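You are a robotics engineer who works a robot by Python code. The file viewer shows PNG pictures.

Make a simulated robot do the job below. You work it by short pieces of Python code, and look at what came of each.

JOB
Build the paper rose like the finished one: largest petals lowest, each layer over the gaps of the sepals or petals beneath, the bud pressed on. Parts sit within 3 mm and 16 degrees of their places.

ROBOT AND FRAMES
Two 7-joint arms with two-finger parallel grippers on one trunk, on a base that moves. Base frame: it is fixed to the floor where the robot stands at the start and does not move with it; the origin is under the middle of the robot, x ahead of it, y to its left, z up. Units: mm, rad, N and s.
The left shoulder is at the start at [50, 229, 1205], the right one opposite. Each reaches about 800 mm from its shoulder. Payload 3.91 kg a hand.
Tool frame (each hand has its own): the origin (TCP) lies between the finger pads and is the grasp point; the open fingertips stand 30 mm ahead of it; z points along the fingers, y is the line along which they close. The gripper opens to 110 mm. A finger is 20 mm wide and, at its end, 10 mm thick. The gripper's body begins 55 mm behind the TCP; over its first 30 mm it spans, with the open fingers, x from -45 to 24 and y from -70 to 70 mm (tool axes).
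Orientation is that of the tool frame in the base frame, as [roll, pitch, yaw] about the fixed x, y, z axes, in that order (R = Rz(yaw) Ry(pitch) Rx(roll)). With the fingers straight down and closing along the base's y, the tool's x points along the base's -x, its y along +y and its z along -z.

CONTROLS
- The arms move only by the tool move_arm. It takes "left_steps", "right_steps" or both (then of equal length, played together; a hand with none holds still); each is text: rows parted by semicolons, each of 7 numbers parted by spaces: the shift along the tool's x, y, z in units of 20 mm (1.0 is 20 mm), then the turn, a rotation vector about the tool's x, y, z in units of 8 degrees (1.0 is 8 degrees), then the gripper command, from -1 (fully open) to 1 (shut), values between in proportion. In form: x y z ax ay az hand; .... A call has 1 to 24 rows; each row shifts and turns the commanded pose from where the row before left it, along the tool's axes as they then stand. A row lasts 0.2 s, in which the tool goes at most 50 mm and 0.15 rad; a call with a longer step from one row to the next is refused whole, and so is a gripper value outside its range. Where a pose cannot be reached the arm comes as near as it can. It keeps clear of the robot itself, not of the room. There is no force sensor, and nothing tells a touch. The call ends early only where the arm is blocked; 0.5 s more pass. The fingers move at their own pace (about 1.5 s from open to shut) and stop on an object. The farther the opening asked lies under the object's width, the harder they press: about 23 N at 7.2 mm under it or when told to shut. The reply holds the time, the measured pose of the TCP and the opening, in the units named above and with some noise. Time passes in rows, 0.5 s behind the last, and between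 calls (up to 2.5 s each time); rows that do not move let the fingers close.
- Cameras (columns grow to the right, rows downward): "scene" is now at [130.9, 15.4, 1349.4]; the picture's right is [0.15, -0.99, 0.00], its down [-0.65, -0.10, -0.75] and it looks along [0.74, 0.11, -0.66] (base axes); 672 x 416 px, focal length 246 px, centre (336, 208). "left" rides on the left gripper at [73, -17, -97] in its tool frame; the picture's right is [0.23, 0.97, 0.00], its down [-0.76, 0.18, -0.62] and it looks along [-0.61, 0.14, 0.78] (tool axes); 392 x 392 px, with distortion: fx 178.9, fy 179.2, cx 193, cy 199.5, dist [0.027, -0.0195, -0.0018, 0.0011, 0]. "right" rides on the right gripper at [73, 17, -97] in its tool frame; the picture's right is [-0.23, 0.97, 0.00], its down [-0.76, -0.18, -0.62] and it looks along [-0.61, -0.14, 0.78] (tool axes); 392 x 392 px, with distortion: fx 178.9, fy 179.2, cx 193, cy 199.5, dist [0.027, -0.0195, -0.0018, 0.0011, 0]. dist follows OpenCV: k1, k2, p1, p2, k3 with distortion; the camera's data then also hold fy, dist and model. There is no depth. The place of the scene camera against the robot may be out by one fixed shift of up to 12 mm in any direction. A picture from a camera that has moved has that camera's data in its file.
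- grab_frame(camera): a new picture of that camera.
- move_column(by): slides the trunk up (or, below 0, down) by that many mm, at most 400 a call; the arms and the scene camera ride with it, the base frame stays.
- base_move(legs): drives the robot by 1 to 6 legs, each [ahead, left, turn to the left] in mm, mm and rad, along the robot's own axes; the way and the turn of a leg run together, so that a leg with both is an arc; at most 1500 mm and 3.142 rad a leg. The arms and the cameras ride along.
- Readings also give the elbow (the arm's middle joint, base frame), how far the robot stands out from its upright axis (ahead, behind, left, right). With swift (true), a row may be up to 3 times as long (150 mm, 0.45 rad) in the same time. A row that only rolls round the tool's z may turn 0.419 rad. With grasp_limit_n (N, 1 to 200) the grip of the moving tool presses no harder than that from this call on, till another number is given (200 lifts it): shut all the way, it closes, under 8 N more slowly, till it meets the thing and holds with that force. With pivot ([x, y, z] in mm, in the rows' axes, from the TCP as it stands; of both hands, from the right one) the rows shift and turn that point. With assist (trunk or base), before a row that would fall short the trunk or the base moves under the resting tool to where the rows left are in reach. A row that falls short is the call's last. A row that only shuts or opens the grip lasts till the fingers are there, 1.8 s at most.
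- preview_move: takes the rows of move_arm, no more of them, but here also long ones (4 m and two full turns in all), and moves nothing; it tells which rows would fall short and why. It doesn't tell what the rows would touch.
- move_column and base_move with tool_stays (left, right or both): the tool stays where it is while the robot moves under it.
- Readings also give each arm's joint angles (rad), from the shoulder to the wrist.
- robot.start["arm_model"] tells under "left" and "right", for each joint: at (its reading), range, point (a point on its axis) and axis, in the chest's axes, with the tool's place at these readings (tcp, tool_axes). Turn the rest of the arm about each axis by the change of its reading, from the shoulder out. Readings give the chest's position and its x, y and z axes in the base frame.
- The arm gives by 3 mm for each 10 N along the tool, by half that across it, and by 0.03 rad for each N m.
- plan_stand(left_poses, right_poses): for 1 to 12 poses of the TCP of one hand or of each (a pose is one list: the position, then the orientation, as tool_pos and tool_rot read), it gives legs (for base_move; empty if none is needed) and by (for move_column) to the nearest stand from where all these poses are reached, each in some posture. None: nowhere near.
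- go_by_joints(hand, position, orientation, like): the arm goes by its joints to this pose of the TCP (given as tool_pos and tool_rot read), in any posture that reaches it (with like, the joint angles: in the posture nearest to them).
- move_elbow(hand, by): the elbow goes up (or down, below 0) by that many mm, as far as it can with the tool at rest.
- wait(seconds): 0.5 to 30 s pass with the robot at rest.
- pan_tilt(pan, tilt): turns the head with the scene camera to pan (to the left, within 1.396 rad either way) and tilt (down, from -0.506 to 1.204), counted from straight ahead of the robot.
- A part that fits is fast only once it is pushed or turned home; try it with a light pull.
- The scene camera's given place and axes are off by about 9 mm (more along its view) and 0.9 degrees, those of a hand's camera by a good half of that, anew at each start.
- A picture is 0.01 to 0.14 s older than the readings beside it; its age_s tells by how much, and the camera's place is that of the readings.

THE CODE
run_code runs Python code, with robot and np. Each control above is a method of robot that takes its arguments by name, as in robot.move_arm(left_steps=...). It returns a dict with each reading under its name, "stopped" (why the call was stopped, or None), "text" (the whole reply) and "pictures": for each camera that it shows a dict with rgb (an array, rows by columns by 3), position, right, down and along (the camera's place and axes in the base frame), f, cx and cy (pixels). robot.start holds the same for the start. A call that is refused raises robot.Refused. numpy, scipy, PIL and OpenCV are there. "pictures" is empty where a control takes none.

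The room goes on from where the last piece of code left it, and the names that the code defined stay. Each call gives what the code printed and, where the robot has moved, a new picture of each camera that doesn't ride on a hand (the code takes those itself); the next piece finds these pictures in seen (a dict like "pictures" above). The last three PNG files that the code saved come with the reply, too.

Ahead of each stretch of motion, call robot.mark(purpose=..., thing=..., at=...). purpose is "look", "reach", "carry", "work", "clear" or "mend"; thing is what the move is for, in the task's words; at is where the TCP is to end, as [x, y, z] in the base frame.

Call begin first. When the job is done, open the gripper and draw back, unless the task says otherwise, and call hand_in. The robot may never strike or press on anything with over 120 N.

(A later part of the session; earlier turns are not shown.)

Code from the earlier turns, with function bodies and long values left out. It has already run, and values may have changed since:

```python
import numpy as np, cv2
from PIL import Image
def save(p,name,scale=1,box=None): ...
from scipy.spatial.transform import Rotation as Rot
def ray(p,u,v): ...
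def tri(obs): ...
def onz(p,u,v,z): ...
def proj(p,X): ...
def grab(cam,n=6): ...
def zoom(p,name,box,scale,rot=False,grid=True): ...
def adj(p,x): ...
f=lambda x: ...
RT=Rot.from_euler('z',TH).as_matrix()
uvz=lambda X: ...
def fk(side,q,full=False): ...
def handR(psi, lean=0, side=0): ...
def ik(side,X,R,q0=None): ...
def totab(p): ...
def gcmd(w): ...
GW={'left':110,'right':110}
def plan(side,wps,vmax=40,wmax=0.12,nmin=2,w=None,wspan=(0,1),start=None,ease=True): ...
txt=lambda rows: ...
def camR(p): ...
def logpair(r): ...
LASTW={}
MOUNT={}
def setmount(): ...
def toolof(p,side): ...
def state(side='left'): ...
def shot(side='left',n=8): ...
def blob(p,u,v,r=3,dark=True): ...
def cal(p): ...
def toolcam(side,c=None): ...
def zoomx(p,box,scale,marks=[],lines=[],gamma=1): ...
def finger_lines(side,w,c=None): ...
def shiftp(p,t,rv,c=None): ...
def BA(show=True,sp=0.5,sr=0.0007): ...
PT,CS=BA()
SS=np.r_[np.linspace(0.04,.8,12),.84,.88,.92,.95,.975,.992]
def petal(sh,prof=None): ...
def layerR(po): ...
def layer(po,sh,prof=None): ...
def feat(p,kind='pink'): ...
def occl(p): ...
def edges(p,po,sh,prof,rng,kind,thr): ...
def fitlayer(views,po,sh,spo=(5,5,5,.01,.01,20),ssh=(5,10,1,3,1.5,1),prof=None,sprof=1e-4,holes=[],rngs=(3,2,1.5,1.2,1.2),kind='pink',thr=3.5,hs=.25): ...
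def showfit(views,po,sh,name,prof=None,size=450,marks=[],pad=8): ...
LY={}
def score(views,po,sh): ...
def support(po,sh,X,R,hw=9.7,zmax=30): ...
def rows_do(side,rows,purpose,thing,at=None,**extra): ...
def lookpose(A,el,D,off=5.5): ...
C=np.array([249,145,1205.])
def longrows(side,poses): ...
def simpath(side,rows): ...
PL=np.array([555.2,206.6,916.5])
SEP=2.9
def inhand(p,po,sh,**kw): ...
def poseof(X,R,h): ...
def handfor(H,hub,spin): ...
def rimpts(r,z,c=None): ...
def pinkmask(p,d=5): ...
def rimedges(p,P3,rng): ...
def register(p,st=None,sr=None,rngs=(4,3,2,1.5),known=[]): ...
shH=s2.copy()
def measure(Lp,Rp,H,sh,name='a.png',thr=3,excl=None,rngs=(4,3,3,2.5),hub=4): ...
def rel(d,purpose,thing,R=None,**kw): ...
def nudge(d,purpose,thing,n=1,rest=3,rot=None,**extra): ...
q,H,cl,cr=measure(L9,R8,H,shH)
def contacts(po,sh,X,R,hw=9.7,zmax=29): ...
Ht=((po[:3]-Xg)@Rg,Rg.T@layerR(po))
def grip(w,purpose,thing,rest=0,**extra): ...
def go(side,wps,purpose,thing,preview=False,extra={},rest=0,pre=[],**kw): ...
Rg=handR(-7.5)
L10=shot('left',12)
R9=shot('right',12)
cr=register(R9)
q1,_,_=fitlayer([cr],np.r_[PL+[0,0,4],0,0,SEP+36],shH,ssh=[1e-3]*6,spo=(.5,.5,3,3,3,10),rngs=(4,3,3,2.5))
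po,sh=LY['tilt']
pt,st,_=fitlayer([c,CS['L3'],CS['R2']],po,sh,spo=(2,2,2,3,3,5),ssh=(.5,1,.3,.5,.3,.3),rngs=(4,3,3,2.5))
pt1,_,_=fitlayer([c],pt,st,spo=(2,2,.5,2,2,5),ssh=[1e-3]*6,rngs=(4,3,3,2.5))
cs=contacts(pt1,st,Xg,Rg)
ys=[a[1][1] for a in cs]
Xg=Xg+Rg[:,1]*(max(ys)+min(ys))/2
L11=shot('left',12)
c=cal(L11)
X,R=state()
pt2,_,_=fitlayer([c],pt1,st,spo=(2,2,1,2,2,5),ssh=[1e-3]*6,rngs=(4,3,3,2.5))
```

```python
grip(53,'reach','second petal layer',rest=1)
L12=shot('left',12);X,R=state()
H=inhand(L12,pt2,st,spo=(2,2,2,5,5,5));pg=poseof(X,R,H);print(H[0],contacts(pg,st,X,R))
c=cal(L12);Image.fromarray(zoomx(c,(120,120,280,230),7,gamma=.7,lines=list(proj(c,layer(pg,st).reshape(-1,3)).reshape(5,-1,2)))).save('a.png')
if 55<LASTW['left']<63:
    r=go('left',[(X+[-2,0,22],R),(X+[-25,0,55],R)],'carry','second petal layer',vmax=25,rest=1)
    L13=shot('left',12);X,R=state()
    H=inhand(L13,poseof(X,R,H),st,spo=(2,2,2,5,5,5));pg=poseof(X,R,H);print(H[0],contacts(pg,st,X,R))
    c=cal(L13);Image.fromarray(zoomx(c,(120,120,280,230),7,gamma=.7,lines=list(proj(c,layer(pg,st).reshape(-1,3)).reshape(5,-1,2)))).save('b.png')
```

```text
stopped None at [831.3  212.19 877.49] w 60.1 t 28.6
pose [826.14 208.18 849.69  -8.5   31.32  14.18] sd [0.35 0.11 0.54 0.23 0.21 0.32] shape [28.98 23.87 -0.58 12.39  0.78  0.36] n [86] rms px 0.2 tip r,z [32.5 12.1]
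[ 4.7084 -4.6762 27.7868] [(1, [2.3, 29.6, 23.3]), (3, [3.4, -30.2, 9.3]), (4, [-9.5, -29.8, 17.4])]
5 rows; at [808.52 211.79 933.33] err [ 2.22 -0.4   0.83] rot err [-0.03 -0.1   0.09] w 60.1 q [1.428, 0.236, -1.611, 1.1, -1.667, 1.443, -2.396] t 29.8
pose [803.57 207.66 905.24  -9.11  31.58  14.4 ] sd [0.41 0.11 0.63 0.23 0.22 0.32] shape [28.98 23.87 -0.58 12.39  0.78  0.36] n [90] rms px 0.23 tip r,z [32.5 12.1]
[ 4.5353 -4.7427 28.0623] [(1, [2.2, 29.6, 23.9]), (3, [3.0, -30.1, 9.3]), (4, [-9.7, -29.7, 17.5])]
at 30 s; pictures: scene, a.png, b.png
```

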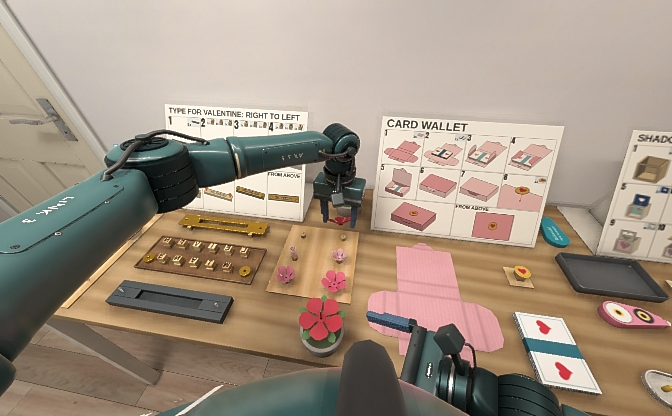

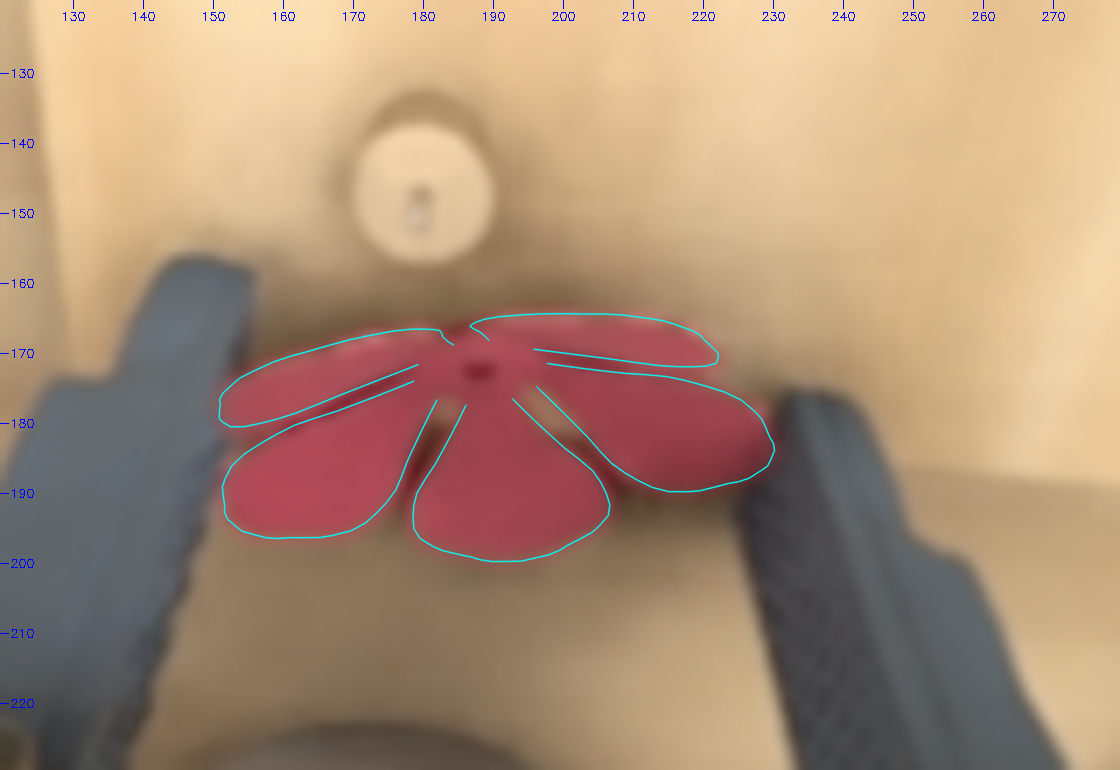

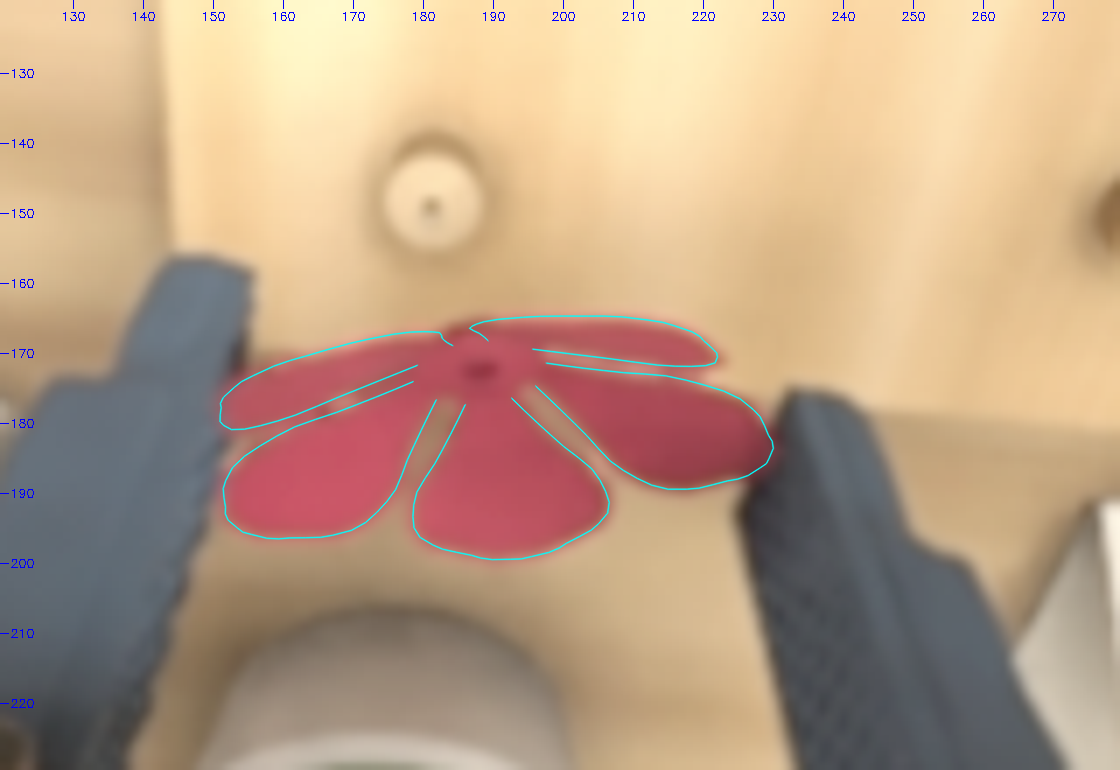

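```python
shH=st;X,R=state();Xh,Rh=handfor(H,PL+[0,0,39],SEP);print(Xh)
Rm=Rot.from_rotvec(Rot.from_matrix(Rh@R.T).as_rotvec()*.55).as_matrix()@R
wps=[([690,211,985],Rm),(Xh+[28,1,8],Rh),(Xh,Rh)]
rows,_=plan('left',wps,vmax=36);pv=robot.preview_move(left_steps=txt(rows))['text'];print(pv)
if pv.startswith('every'):
    r=go('left',wps,'carry','second petal layer',vmax=36,rest=4)
    L14=shot('left',12);R10=shot('right',12)
    q,H2,cl,cr=measure(L14,R10,H,shH,hub=3)
    save(L14,'b.png',2.5)
```

```text
[544.7328 208.3608 982.2935]
every row is in reach
14 rows; at [545.62 208.54 983.78] err [0.89 0.18 1.49] rot err [-0.    0.35  0.18] w 60.1 q [1.59, 0.302, -1.874, 2.484, -2.227, 1.759, -1.265] t 32.7
left reg [-1.0485 -0.9536 -0.035   0.      0.0001 -0.0002] n 17 32 rms 0.2
right reg [ 0.1021  0.1873 -0.3363 -0.0001 -0.0001 -0.    ] n 11 39 rms 0.23
pose [554.54 206.04 956.96   0.19   0.55   2.68] sd [0.94 0.12 0.49 0.22 0.19 0.35] shape [29.   23.81 -0.63 12.21  0.91  0.36] n [99] rms px 0.22 tip r,z [32.5 12.1]
pose [556.27 205.49 957.4    1.07   0.53   4.13] sd [0.52 1.06 0.43 0.23 0.4  0.47] shape [29.08 23.8  -0.59 12.57  0.79  0.36] n [51] rms px 0.14 tip r,z [32.6 12.1]
L [-0.66 -0.56 40.46] R [ 1.07 -1.11 40.9 ] inhand [ 4.75 -4.55 27.64]
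==> hub top [ 1.23 -0.64 40.71] hub bottom [ 1.2  -0.61 37.71] tilt [0.6 0.5] spin-SEP 0.5
at 33 s; pictures: scene, a.png, b.png
```

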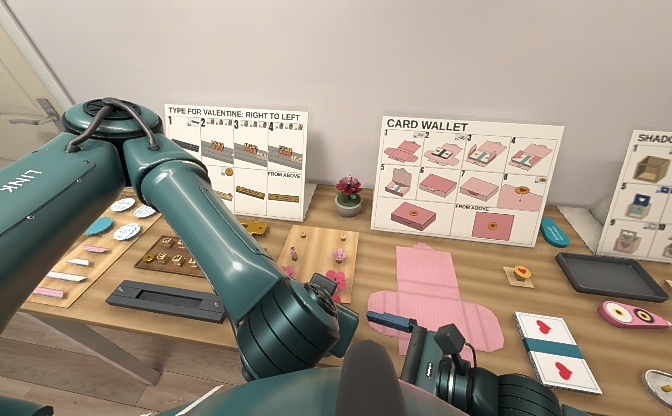

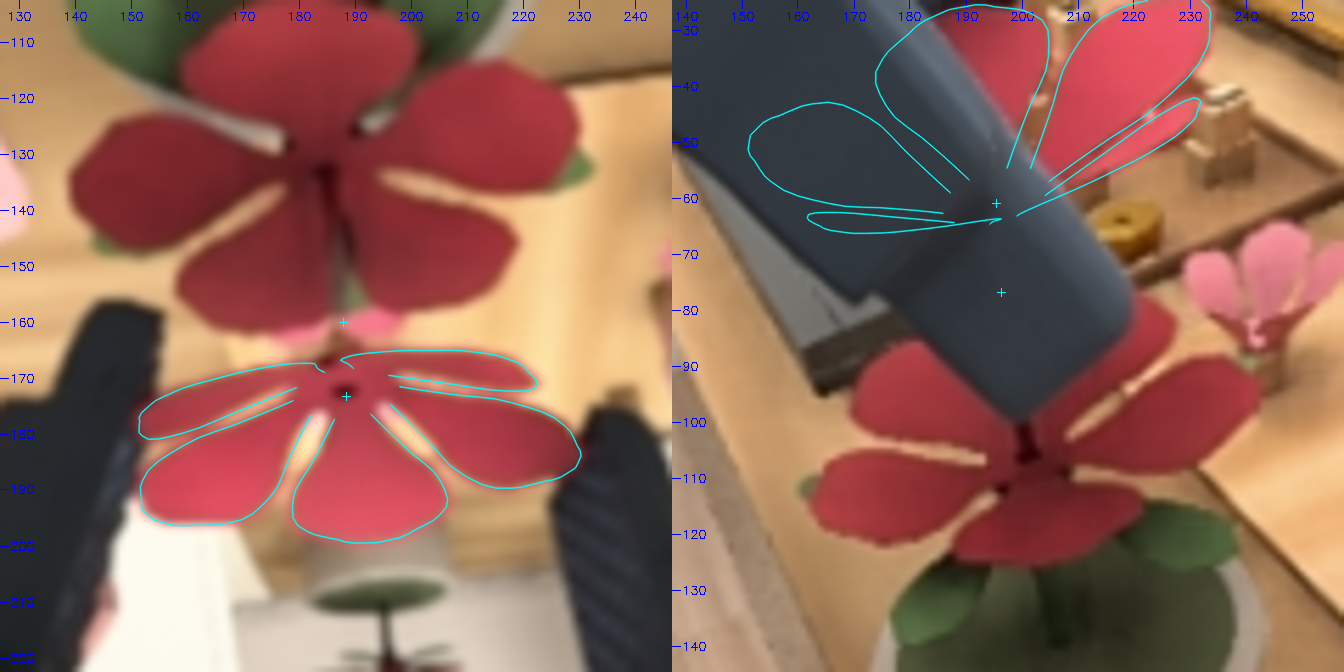

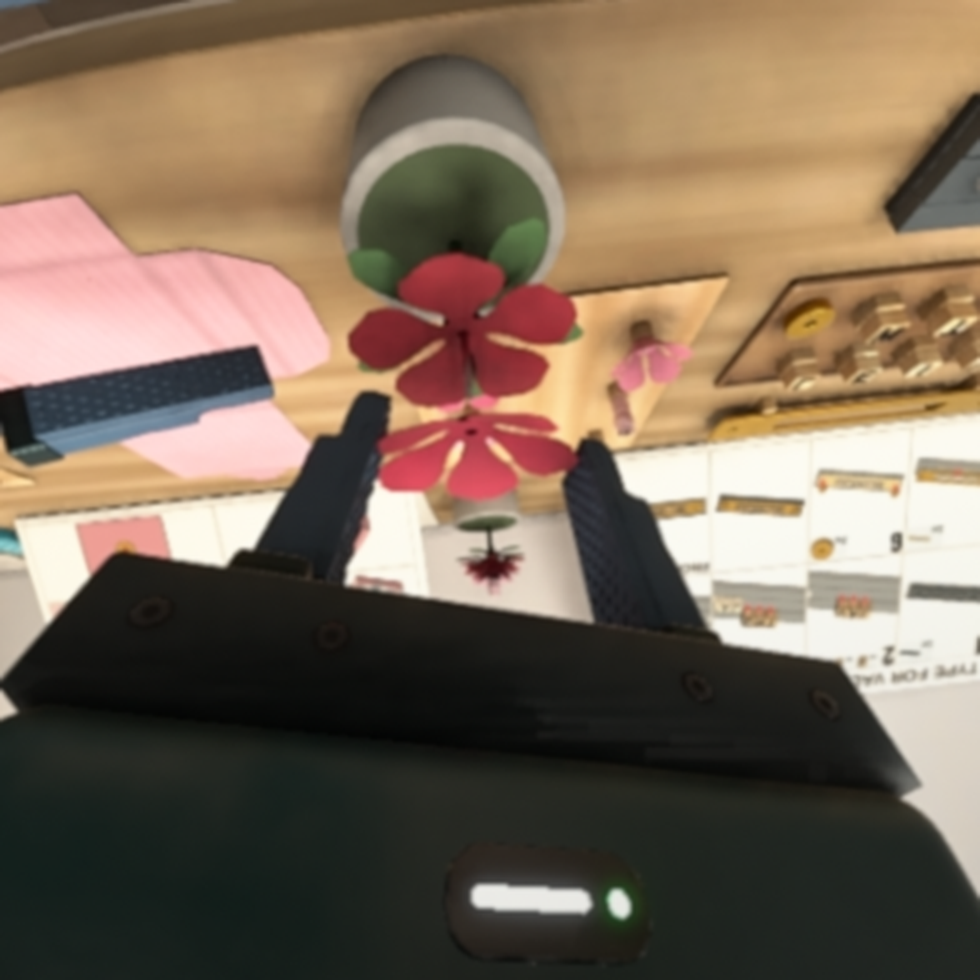

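```python
qj,sj,_=fitlayer([cl,cr],q,shH,ssh=[1,1,.3,.5,.3,.01],spo=(3,3,3,2,2,5),rngs=(3,3,2.5,2.5));print((qj[:3]-PL).round(2))
q1b,s1b,_=fitlayer([cl,register(R9)],LY['red'][0],LY['red'][1],ssh=[1,1,.3,.5,.3,.01],spo=(3,3,3,2,2,5),rngs=(3,3,2.5,2.5));print((q1b[:3]-PL).round(2))
Image.fromarray(np.hstack([zoomx(cl,(170,125,205,185),14,marks=list(proj(cl,[PL+[0,0,h] for h in(3,15,29.5)]+[qj[:3]])),gamma=.7),zoomx(L14,(170,195,222,245),16.8,gamma=.7)[:840]])).save('a.png')
```

```text
pose [555.52 206.25 955.93   0.79   0.35   2.5 ] sd [0.17 0.12 0.31 0.17 0.21 0.31] shape [30.5  25.15 -0.58 12.42  1.12  0.36] n [73, 42] rms px 0.36 tip r,z [33.6 13.3]
[ 0.32 -0.35 39.43]
right reg [ 0.2888  0.6135 -1.0061  0.     -0.0001 -0.0002] n 31 39 rms 0.18
pose [554.86 206.47 918.96   0.55  -0.02  38.73] sd [0.08 0.08 0.23 0.14 0.15 0.16] shape [32.76 12.26 -0.82 14.24  0.23  0.85] n [97, 135] rms px 0.34 tip r,z [38.   7.8]
[-0.34 -0.13  2.46]
at 33 s; pictures: a.png
```

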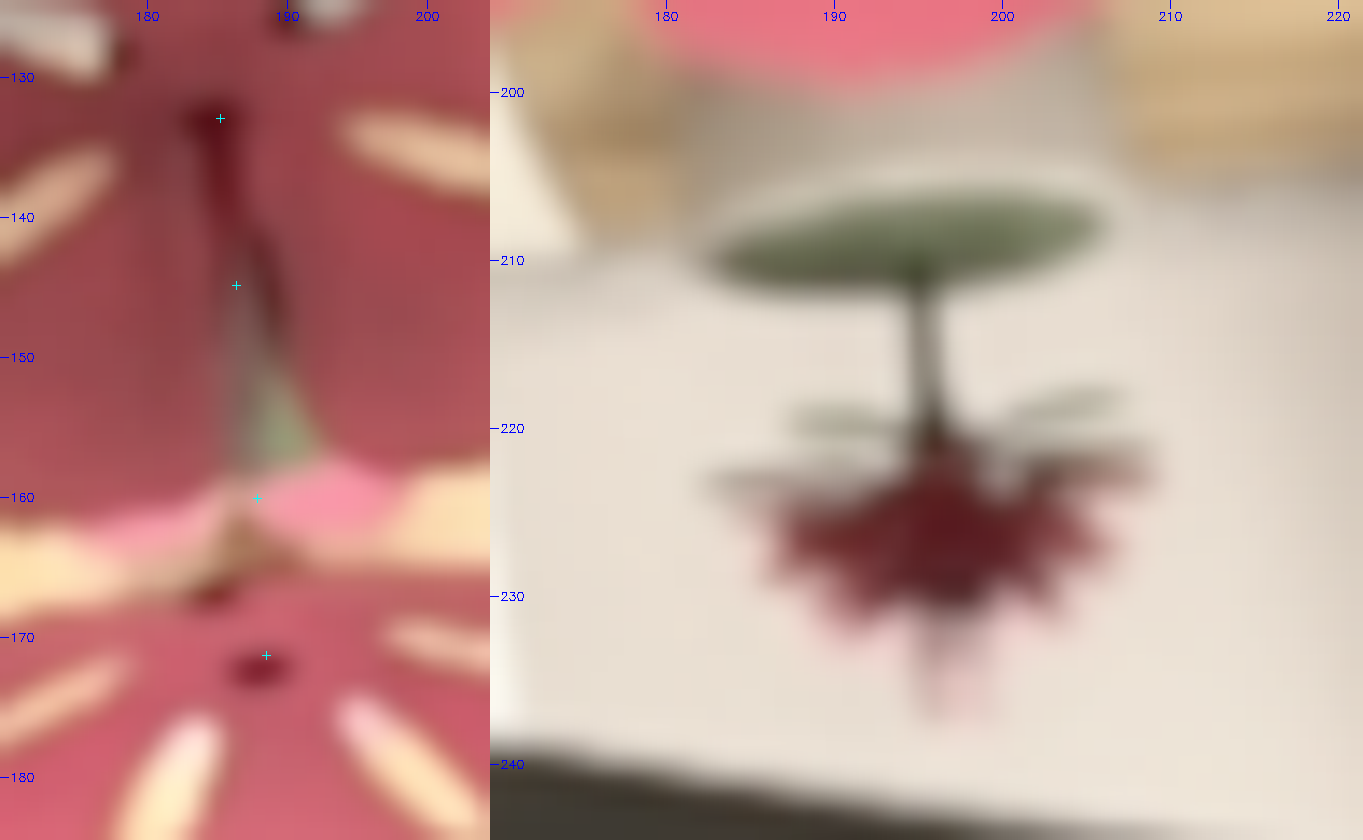

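```python
shH=st.copy();shH[0]=29.5
nudge([-.8,.3,-6.0],'carry','second petal layer',n=2,rest=3)
L15=shot('left',12);R11=shot('right',12)
q,H2,cl,cr=measure(L15,R11,H,shH,hub=3)
Image.fromarray(zoomx(cl,(170,125,205,185),14,marks=list(proj(cl,[PL+[0,0,h] for h in(3,15,29.5)])),gamma=.7)).save('b.png')
```

```text
stopped None at [542.99 209.28 977.76] w 60.1 t 33.8
left reg [-0.3819 -0.7122  0.877  -0.0001  0.0002 -0.0006] n 11 34 rms 0.22
right reg [-0.0119  0.1097 -0.3558 -0.     -0.0002 -0.0002] n 20 39 rms 0.31
pose [553.07 207.02 951.56   0.35   0.71   2.71] sd [0.91 0.11 0.47 0.21 0.2  0.35] shape [29.45 23.89 -0.62 12.27  0.87  0.36] n [99] rms px 0.24 tip r,z [32.9 12.3]
pose [554.69 206.92 951.62   1.     0.81   3.85] sd [0.45 0.92 0.41 0.27 0.43 0.44] shape [29.39 23.86 -0.61 12.64  0.82  0.36] n [53] rms px 0.19 tip r,z [32.9 12.2]
L [-2.13  0.42 35.06] R [-0.51  0.32 35.12] inhand [ 4.59 -4.47 28.12]
==> hub top [-0.5   0.35 35.11] hub bottom [-0.54  0.38 32.11] tilt [0.7 0.8] spin-SEP 0.4
at 34 s; pictures: scene, a.png, b.png
```

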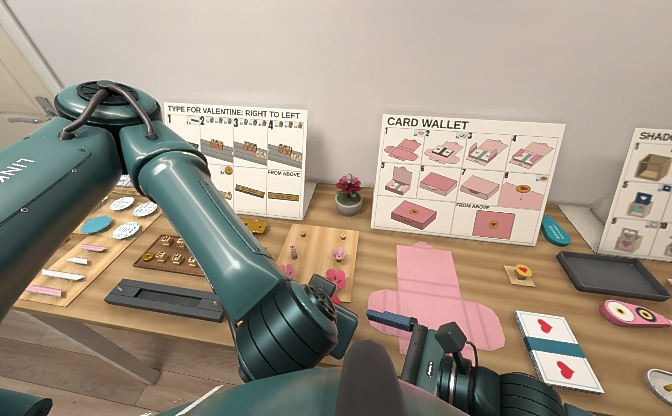

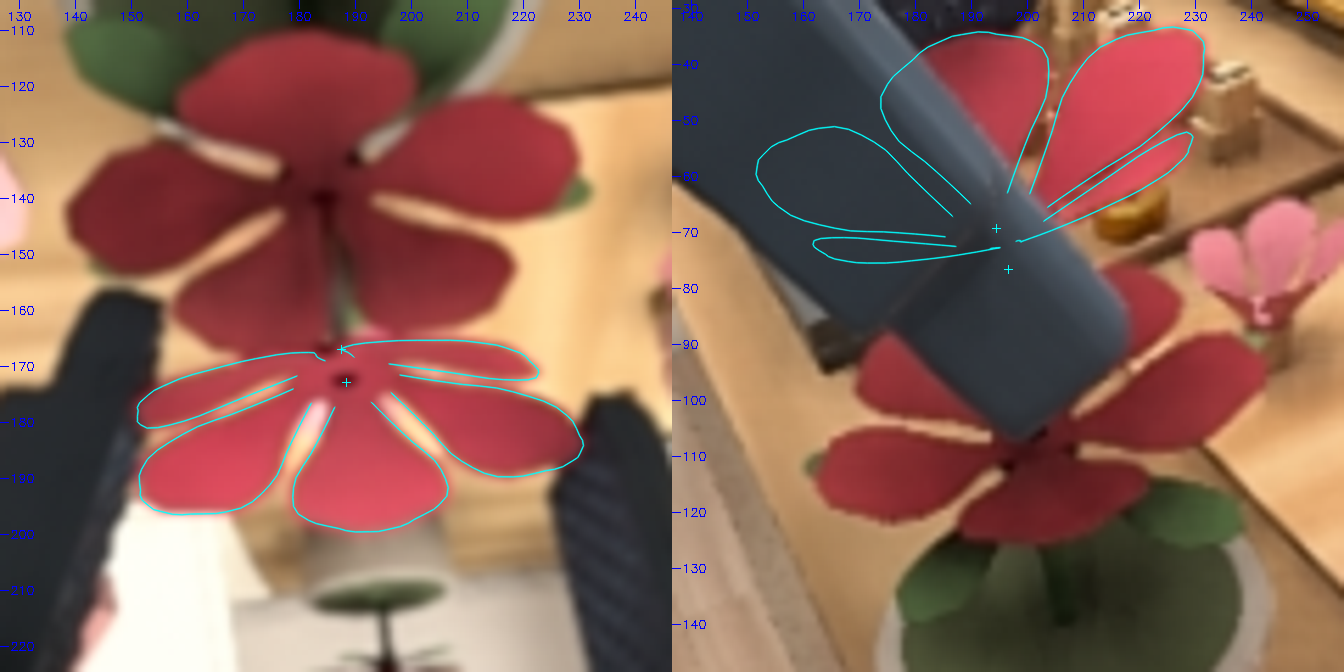

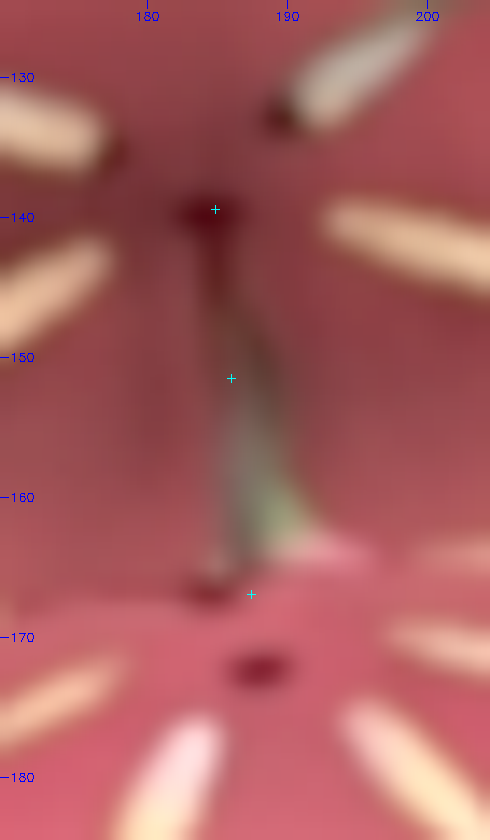

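```python
def surf(po,sh):
    M=layer(po,sh);n=len(SS);return np.vstack([(M[:,:n]*(1-t)+M[:,:n:-1]*t).reshape(-1,3) for t in np.linspace(0,1,9)]+[M[:,n]])
def fingergap(X,R,ws,placed):
    S=np.vstack([surf(*l) for l in placed]);F=np.array([[x,s*(w/2+y),z] for w in ws for x in np.linspace(-10,10,11) for y in(0,3,6,10) for s in(-1,1) for z in(30,26,20)])@R.T+X
    D=np.linalg.norm(F[:,None,:2]-S[None,:,:2],axis=2);G=F[:,None,2]-S[None,:,2]
    return G[D<1.8].min() if (D<1.8).any() else 99
def handat(q,H):
    R=layerR(q)@H[1].T;return q[:3]-R@H[0],R
PLACED=[(q1b,s1b)]
gap=fingergap(*handat(q,H2),(60,66,72),PLACED);print('gap',gap)
dz=min(gap-2,20);X,R=state();g=gcmd(GW['left'])
rows=[[*(R.T@[.7,-.3,-.5]/20),0,0,0,g],[0,0,0,0,0,0,g]]+[[*(R.T@[0,0,-(dz-.5)/6]/20),0,0,0,g]]*6+[[0,0,0,0,0,0,g]]*2
r=rows_do('left',rows,'carry','second petal layer',at=X+[.7,-.3,-dz])
L16=shot('left',12);R12=shot('right',12)
q,H3,cl,cr=measure(L16,R12,H,shH,hub=3,rngs=(2.5,2,2))
Image.fromarray(zoomx(cl,(160,145,220,200),14,gamma=.7)).save('b.png')
```

```text
gap 12.654341732106332
stopped None at [544.63 208.36 966.07] w 60.1 t 35.9
left reg [-0.497  -0.639   0.3788  0.      0.0004 -0.0001] n 10 35 rms 0.16
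right reg [ 0.0789  0.218  -0.3587 -0.     -0.0001 -0.0001] n 11 39 rms 0.28
pose [554.59 206.08 939.2    0.06   0.5    2.73] sd [0.95 0.13 0.49 0.23 0.21 0.35] shape [29.44 23.97 -0.61 12.29  0.87  0.36] n [93] rms px 0.24 tip r,z [32.9 12.3]
pose [555.76 206.06 939.71   0.86   0.64   3.35] sd [0.46 0.91 0.47 0.33 0.51 0.51] shape [29.43 23.86 -0.59 12.51  0.8   0.36] n [44] rms px 0.16 tip r,z [32.9 12.3]
L [-0.61 -0.52 22.7 ] R [ 0.56 -0.54 23.21] inhand [ 4.54 -4.6  28.27]
==> hub top [ 0.55 -0.57 23.22] hub bottom [ 0.52 -0.55 20.22] tilt [0.5 0.6] spin-SEP 0.1
at 36 s; pictures: scene, a.png, b.png
```

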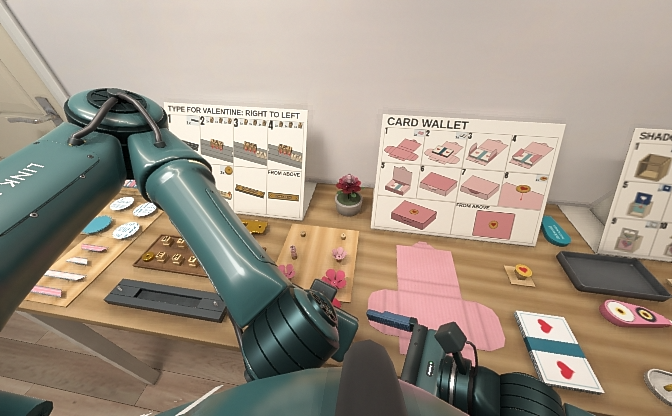

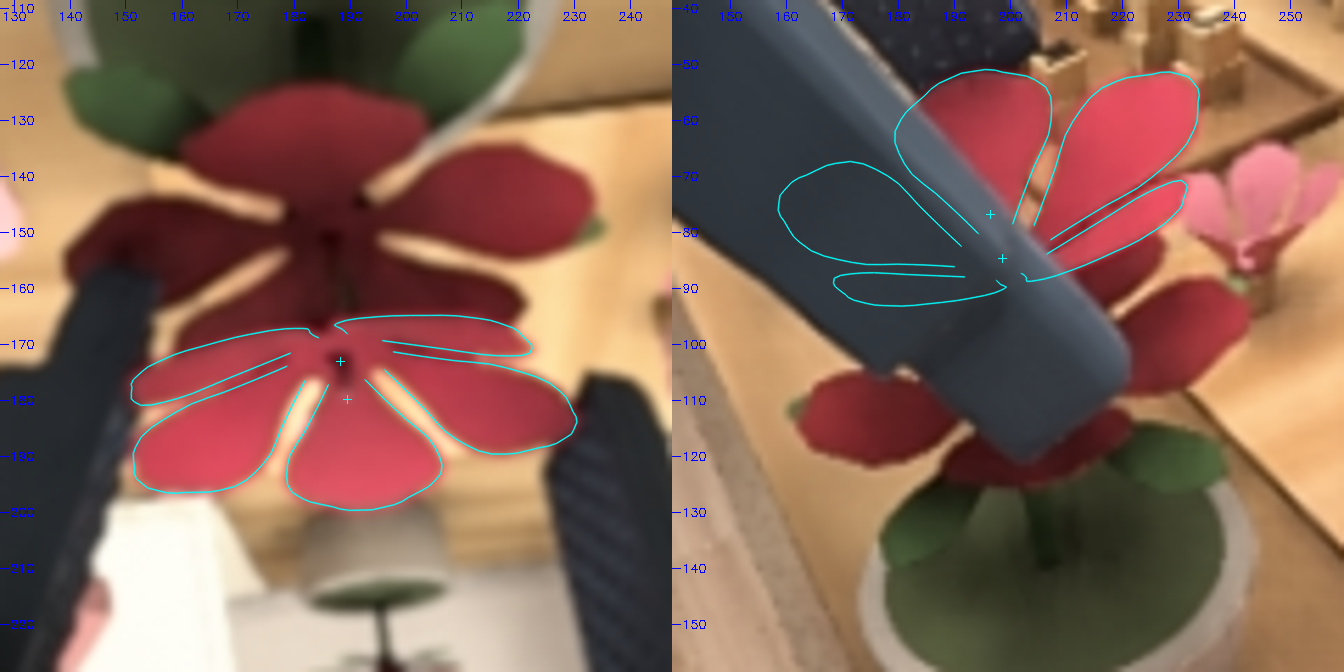

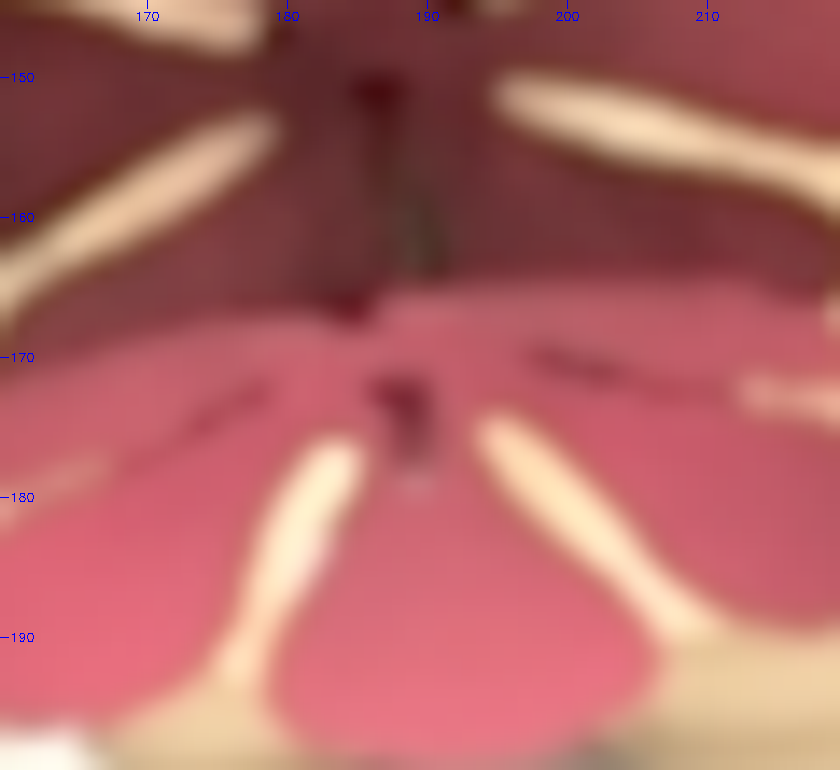

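```python
grip(74,'clear','second petal layer',rest=2)
R13=shot('right',8)
X,R=state();po,sh=LY['pinkR'];Rg=handR(po[5]-18)
Rm=Rot.from_rotvec(Rot.from_matrix(Rg@R.T).as_rotvec()*.45).as_matrix()@R
wps=[(X+[0,0,24],R),([610,204,995],Rm),([655,200,950],Rg),([659,200,930],Rg)]
rows,_=plan('left',wps,vmax=32)
for Xa,Ra in simpath('left',rows):
    Q=np.vstack([np.array([[x,s*y,30] for x in(-10,10) for y in(37,47) for s in(-1,1)]),[[24,0,-55],[90,-17,-85]]])@Ra.T+Xa
    print(Xa.round(),'fing',Q[:8,2].min().round(),np.linalg.norm(Q[:8,:2]-PL[:2],axis=1).min().round(),'body',Q[8].round(),'cam',Q[9].round())
print(robot.preview_move(left_steps=txt(rows))['text'])
Image.fromarray(zoomx(R13,(135,50,265,180),6)).save('a.png')
```

```text
stopped None at [544.62 208.35 966.05] w 74.3 t 36.9
[545. 208. 978.] fing 937.0 31.0 body [ 496.  214. 1012.] cam [ 422.  219. 1000.]
[554. 208. 993.] fing 953.0 30.0 body [ 506.  212. 1028.] cam [ 432.  214. 1019.]
[575. 206. 994.] fing 956.0 37.0 body [ 529.  208. 1033.] cam [ 455.  205. 1029.]
[594. 205. 995.] fing 958.0 51.0 body [ 551.  205. 1037.] cam [ 477.  195. 1039.]
[610. 204. 995.] fing 960.0 65.0 body [ 571.  202. 1040.] cam [ 498.  187. 1047.]
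[622. 203. 992.] fing 958.0 72.0 body [ 586.  199. 1040.] cam [ 515.  179. 1053.]
[631. 202. 986.] fing 954.0 74.0 body [ 599.  197. 1037.] cam [ 531.  172. 1055.]
[640. 201. 977.] fing 946.0 77.0 body [ 612.  195. 1030.] cam [ 548.  166. 1054.]
[650. 200. 960.] fing 930.0 81.0 body [ 627.  194. 1015.] cam [ 567.  161. 1044.]
[658. 200. 939.] fing 909.0 87.0 body [634. 194. 994.] cam [ 575.  160. 1024.]
[659. 200. 930.] fing 900.0 88.0 body [636. 194. 985.] cam [ 577.  160. 1015.]
every row is in reach
at 37 s; pictures: scene, a.png
```

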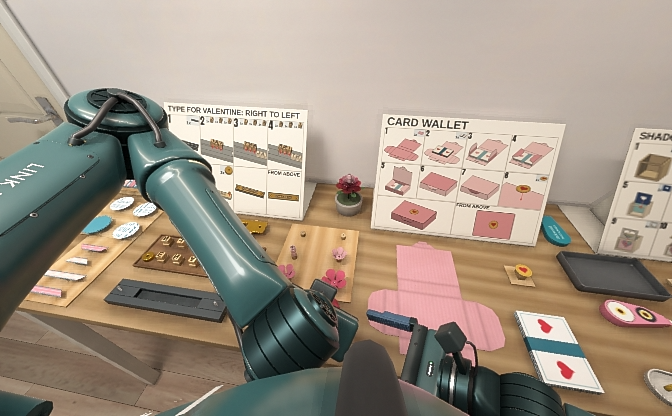

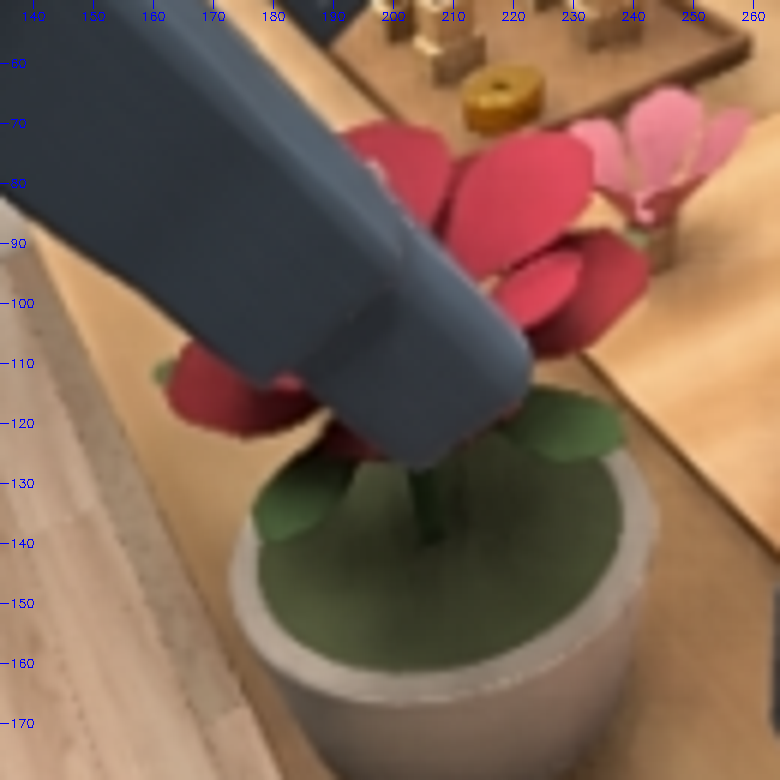

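```python
r=go('left',wps,'reach','third petal layer',vmax=32,rest=3,w=68,wspan=(.6,.61))
L17=shot('left',12);R14=shot('right',12);c=cal(L17);cr=register(R14)
q2,s2,_=fitlayer([cr],np.r_[PL+[0,0,6],0,0,SEP],shH,ssh=[.3,.5,.1,.3,.1,.01],spo=(.5,.5,3,3,3,10),rngs=(3,2.5,2,2));print(q2[:3]-PL,(q2[5]-SEP+36)%72-36)
po,sh=LY['pinkR']
p3,s3,_=fitlayer([c,CS['L2'],CS['R2'],cr],po,sh,spo=(2,2,2,.5,.5,5),ssh=(.5,1,.3,.5,.3,.3),rngs=(4,3,3,2.5))
p3,s3,_=fitlayer([c],p3,s3,spo=(2,2,.3,.5,.5,5),ssh=(.5,1,.3,.5,.3,.01),rngs=(4,3,3,2.5))
Image.fromarray(np.hstack([zoomx(c,(130,100,260,230),5.2,lines=list(proj(c,layer(p3,s3).reshape(-1,3)).reshape(5,-1,2))),zoomx(cr,(135,50,265,180),5.2,lines=list(proj(cr,layer(q2,s2).reshape(-1,3)).reshape(5,-1,2)))])).save('a.png')
```

```text
14 rows; at [658.81 199.89 929.27] err [-0.19 -0.11 -0.73] rot err [ 0.15 -0.24 -0.27] w 68.2 q [1.468, 0.433, -1.716, 1.805, -1.707, 1.415, -1.491] t 39.8
right reg [ 0.1987  0.5415 -0.8342  0.     -0.0001 -0.0001] n 21 39 rms 0.19
pose [555.22 206.38 923.52   0.48  -0.07   2.06] sd [0.18 0.51 0.39 0.21 0.21 0.27] shape [29.74 23.63 -0.65 12.67  0.93  0.36] n [103] rms px 0.2 tip r,z [33.2 12.3]
[ 0.0187 -0.2196  7.0214] -0.8424483748971667
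pose [661.71 202.25 856.72   0.33  -0.13  33.41] sd [0.07 0.07 0.4  0.23 0.23 0.16] shape [26.7  33.53 -0.19 10.93  1.16  0.39] n [126, 111, 91, 103] rms px 0.27 tip r,z [28.3 15.1]
pose [661.44 202.41 856.73   0.23  -0.33  33.53] sd [0.2  0.13 0.3  0.4  0.43 0.23] shape [26.68 33.39 -0.12 10.91  1.13  0.39] n [124] rms px 0.2 tip r,z [28.3 15.1]
at 40 s; pictures: scene, a.png
```

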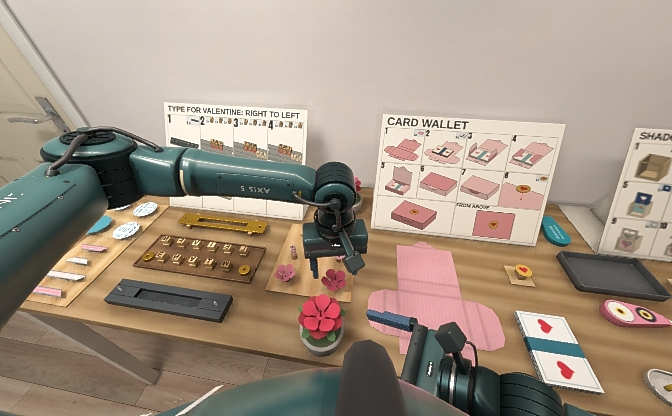

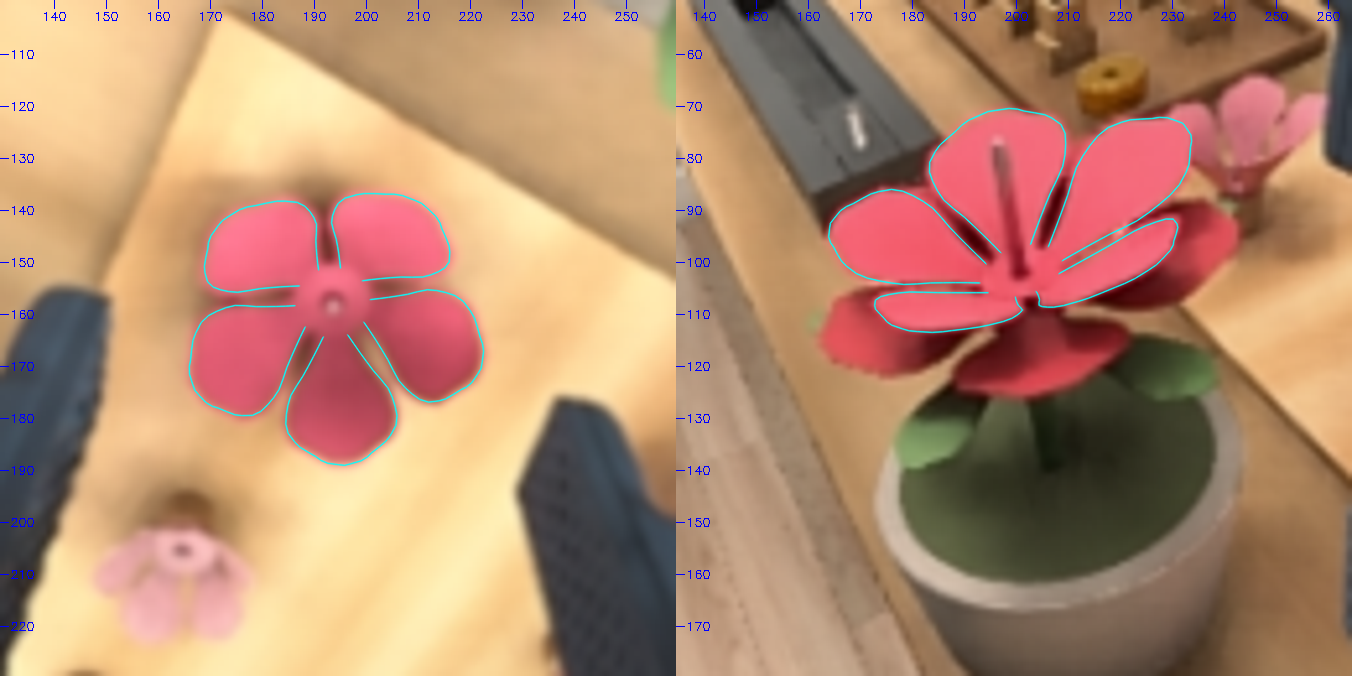

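```python
PLACED.append((q2,s2));LY['pinkR']=(p3,s3)
def pick(po,sh,psi,depth,thing,thr=3.5):
    Rg=handR(psi);Xg=po[:3]+[0,0,30+depth];cs=contacts(po,sh,Xg,Rg);ys=[a[1][1] for a in cs];w=max(ys)-min(ys)
    Xg=Xg+Rg[:,1]*((max(ys)+min(ys))/2-.3);print(cs,w)
    go('left',[(Xg+[0,0,16],Rg),(Xg,Rg)],'reach',thing,vmax=22,rest=2)
    p=shot('left',12);X,R=state();q,_,_=fitlayer([cal(p)],po,sh,spo=(2,2,.7,1,1,5),ssh=[1e-3]*6,rngs=(4,3,3,2.5),thr=thr)
    cs=contacts(q,sh,X,R);print(cs,'hub in tool',((q[:3]-X)@R).round(2));ys=[a[1][1] for a in cs]
    c=cal(p);Image.fromarray(zoomx(c,(135,125,260,225),7,gamma=1,lines=list(proj(c,layer(q,sh).reshape(-1,3)).reshape(5,-1,2))+finger_lines('left',GW['left']))).save('a.png')
    return q,np.array([((q[:3]-X)@R)[0],(max(ys)+min(ys))/2-.3,0]),w
q,dT,w=pick(p3,s3,p3[5]-18,7.5,'third petal layer');print(dT)
def close(q,sh,dT,w,thing,thr=3.5):
    g=gcmd(GW['left']);gc=gcmd(w-7)
    rows=([[*(dT/20),0,0,0,g]] if np.linalg.norm(dT)>.7 else [])+[[0,0,0,0,0,0,gc]]*2
    rows_do('left',rows,'reach',thing)
    p=shot('left',12);X,R=state();H=inhand(p,q,sh,spo=(2,2,.7,3,3,5),thr=thr);pg=poseof(X,R,H);print(H[0],contacts(pg,sh,X,R))
    c=cal(p);Image.fromarray(zoomx(c,(135,125,260,225),7,lines=list(proj(c,layer(pg,sh).reshape(-1,3)).reshape(5,-1,2)))).save('b.png')
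    return H
if np.linalg.norm(dT)<4: H=close(q,s3,dT,w,'third petal layer')
```

```text
[(1, [0.1, 28.2, 22.4]), (3, [7.4, -24.8, 24.2]), (4, [-7.2, -24.8, 24.1])] 53.0
4 rows; at [661.   205.4  894.78] err [-0.06  1.65  0.56] rot err [0.   0.28 0.25] w 68.2 q [1.408, 0.436, -1.751, 1.765, -1.761, 1.363, -1.504] t 40.8
pose [660.62 202.03 856.84   0.01  -0.12  33.4 ] sd [0.21 0.13 0.34 0.4  0.39 0.2 ] shape [26.68 33.39 -0.12 10.91  1.13  0.39] n [143] rms px 0.28 tip r,z [28.3 15.1]
[(1, [1.0, 25.1, 22.9]), (3, [8.6, -27.8, 24.6]), (4, [-5.9, -27.9, 24.5])] hub in tool [ 1.11 -3.19 37.94]
[ 1.1075 -1.7     0.    ]
stopped None at [660.54 202.1  894.2 ] w 52.0 t 42.7
pose [660.9  200.21 856.09  -0.12   0.31  33.94] sd [0.3  0.2  0.5  0.47 0.5  0.22] shape [26.68 33.39 -0.12 10.91  1.13  0.39] n [113] rms px 0.27 tip r,z [28.3 15.1]
[ 0.0278 -2.0598 38.094 ] [(1, [0.1, 26.3, 23.2]), (3, [7.2, -26.7, 24.6]), (4, [-7.3, -26.7, 24.6])]
at 43 s; pictures: scene, a.png, b.png
```

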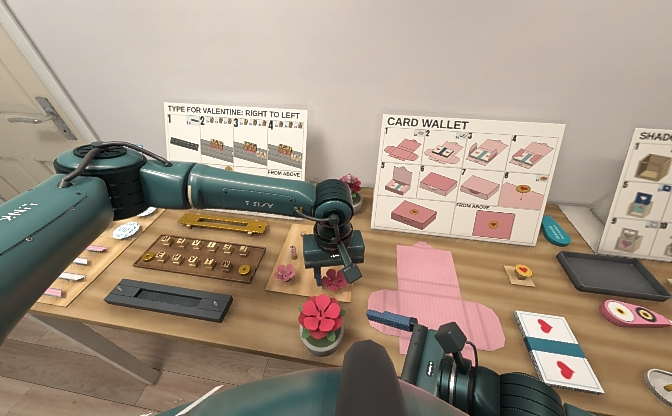

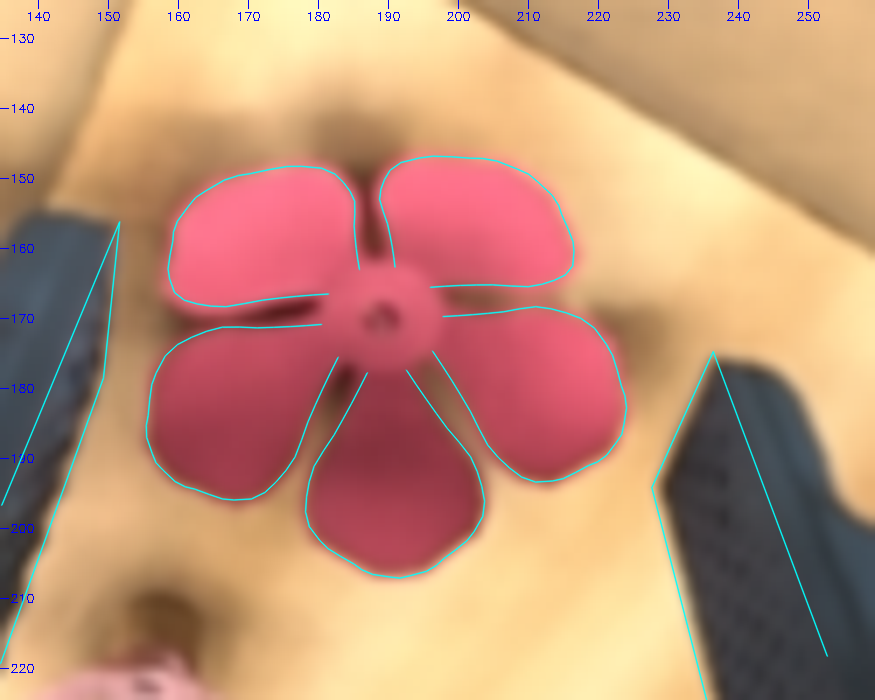

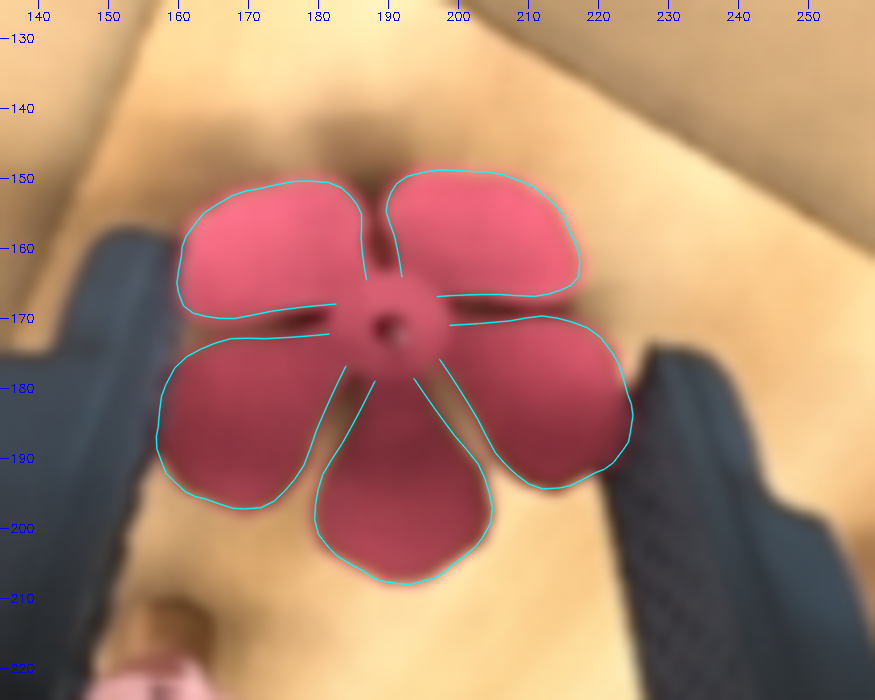

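```python
def slerp(Ra,Rb,t): return Rot.from_rotvec(Rot.from_matrix(Rb@Ra.T).as_rotvec()*t).as_matrix()@Ra
def carry(H,spin,thing,h=37.5):
    X,R=state();Xh,Rh=handfor(H,PL+[0,0,h],spin);d=X-Xh;d[2]=0;u=d/np.linalg.norm(d)
    wps=[(X+[0,0,18],R),(np.r_[(X-u*12)[:2],Xh[2]-28],slerp(R,Rh,.3)),(Xh+u*42+[0,0,9],slerp(R,Rh,.8)),(Xh,Rh)]
    rows,_=plan('left',wps,vmax=32,wmax=.135)
    Xa,Ra=X,R
    for Xb,Rb in simpath('left',rows): print((Xb+Rb@H[0]-PL).round(),end=' ')
    pv=robot.preview_move(left_steps=txt(rows))['text'];print(pv)
    assert pv.startswith('every')
    return go('left',wps,'carry',thing,vmax=32,wmax=.135,rest=4)
shH=s3
r=carry(H,SEP+36-72,'third petal layer')
L18=shot('left',12);R15=shot('right',12)
q,H2,cl,cr=measure(L18,R15,H,shH,rngs=(3,2.5,2,2))
```

```text
[106.  -6. -49.] [104.  -6. -23.] [100.  -6.  -7.] [95. -6.  5.] [89. -6. 16.] [81. -5. 27.] [71. -4. 36.] [59. -4. 43.] [45. -3. 46.] [27. -2. 45.] [ 8. -0. 40.] [ 0.  0. 38.] every row is in reach
16 rows; at [555.79 207.33 993.34] err [-0.85 -0.49  1.24] rot err [-0.21  0.05 -0.04] w 51.9 q [1.59, 0.504, -1.658, 2.222, -1.609, 1.501, -2.32] t 46.0
left reg [-0.2465  0.7151  0.4061 -0.0005 -0.0007 -0.0007] n 26 12 rms 0.25
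right reg [ 0.2832  0.2215 -0.4864 -0.     -0.0001  0.0001] n 19 39 rms 0.27
pose [554.4  206.6  955.46  -0.22   0.57 -33.73] sd [0.39 0.32 0.78 0.88 0.76 0.39] shape [26.61 33.43 -0.13 10.96  1.16  0.39] n [74] rms px 0.32 tip r,z [28.2 15. ]
pose [554.48 206.79 957.19   1.5    1.39 -32.21] sd [0.43 0.95 0.42 0.45 1.01 0.89] shape [26.66 33.6  -0.12 11.09  1.14  0.39] n [30] rms px 0.31 tip r,z [28.2 15.1]
L [-0.8   0.   38.96] R [-0.72  0.19 40.69] inhand [-0.09 -1.83 38.14]
==> hub top [-0.78 -0.01 40.77] hub bottom [-0.85  0.03 36.77] tilt [0.6 1. ] spin-SEP 36.1
at 46 s; pictures: scene, a.png
```

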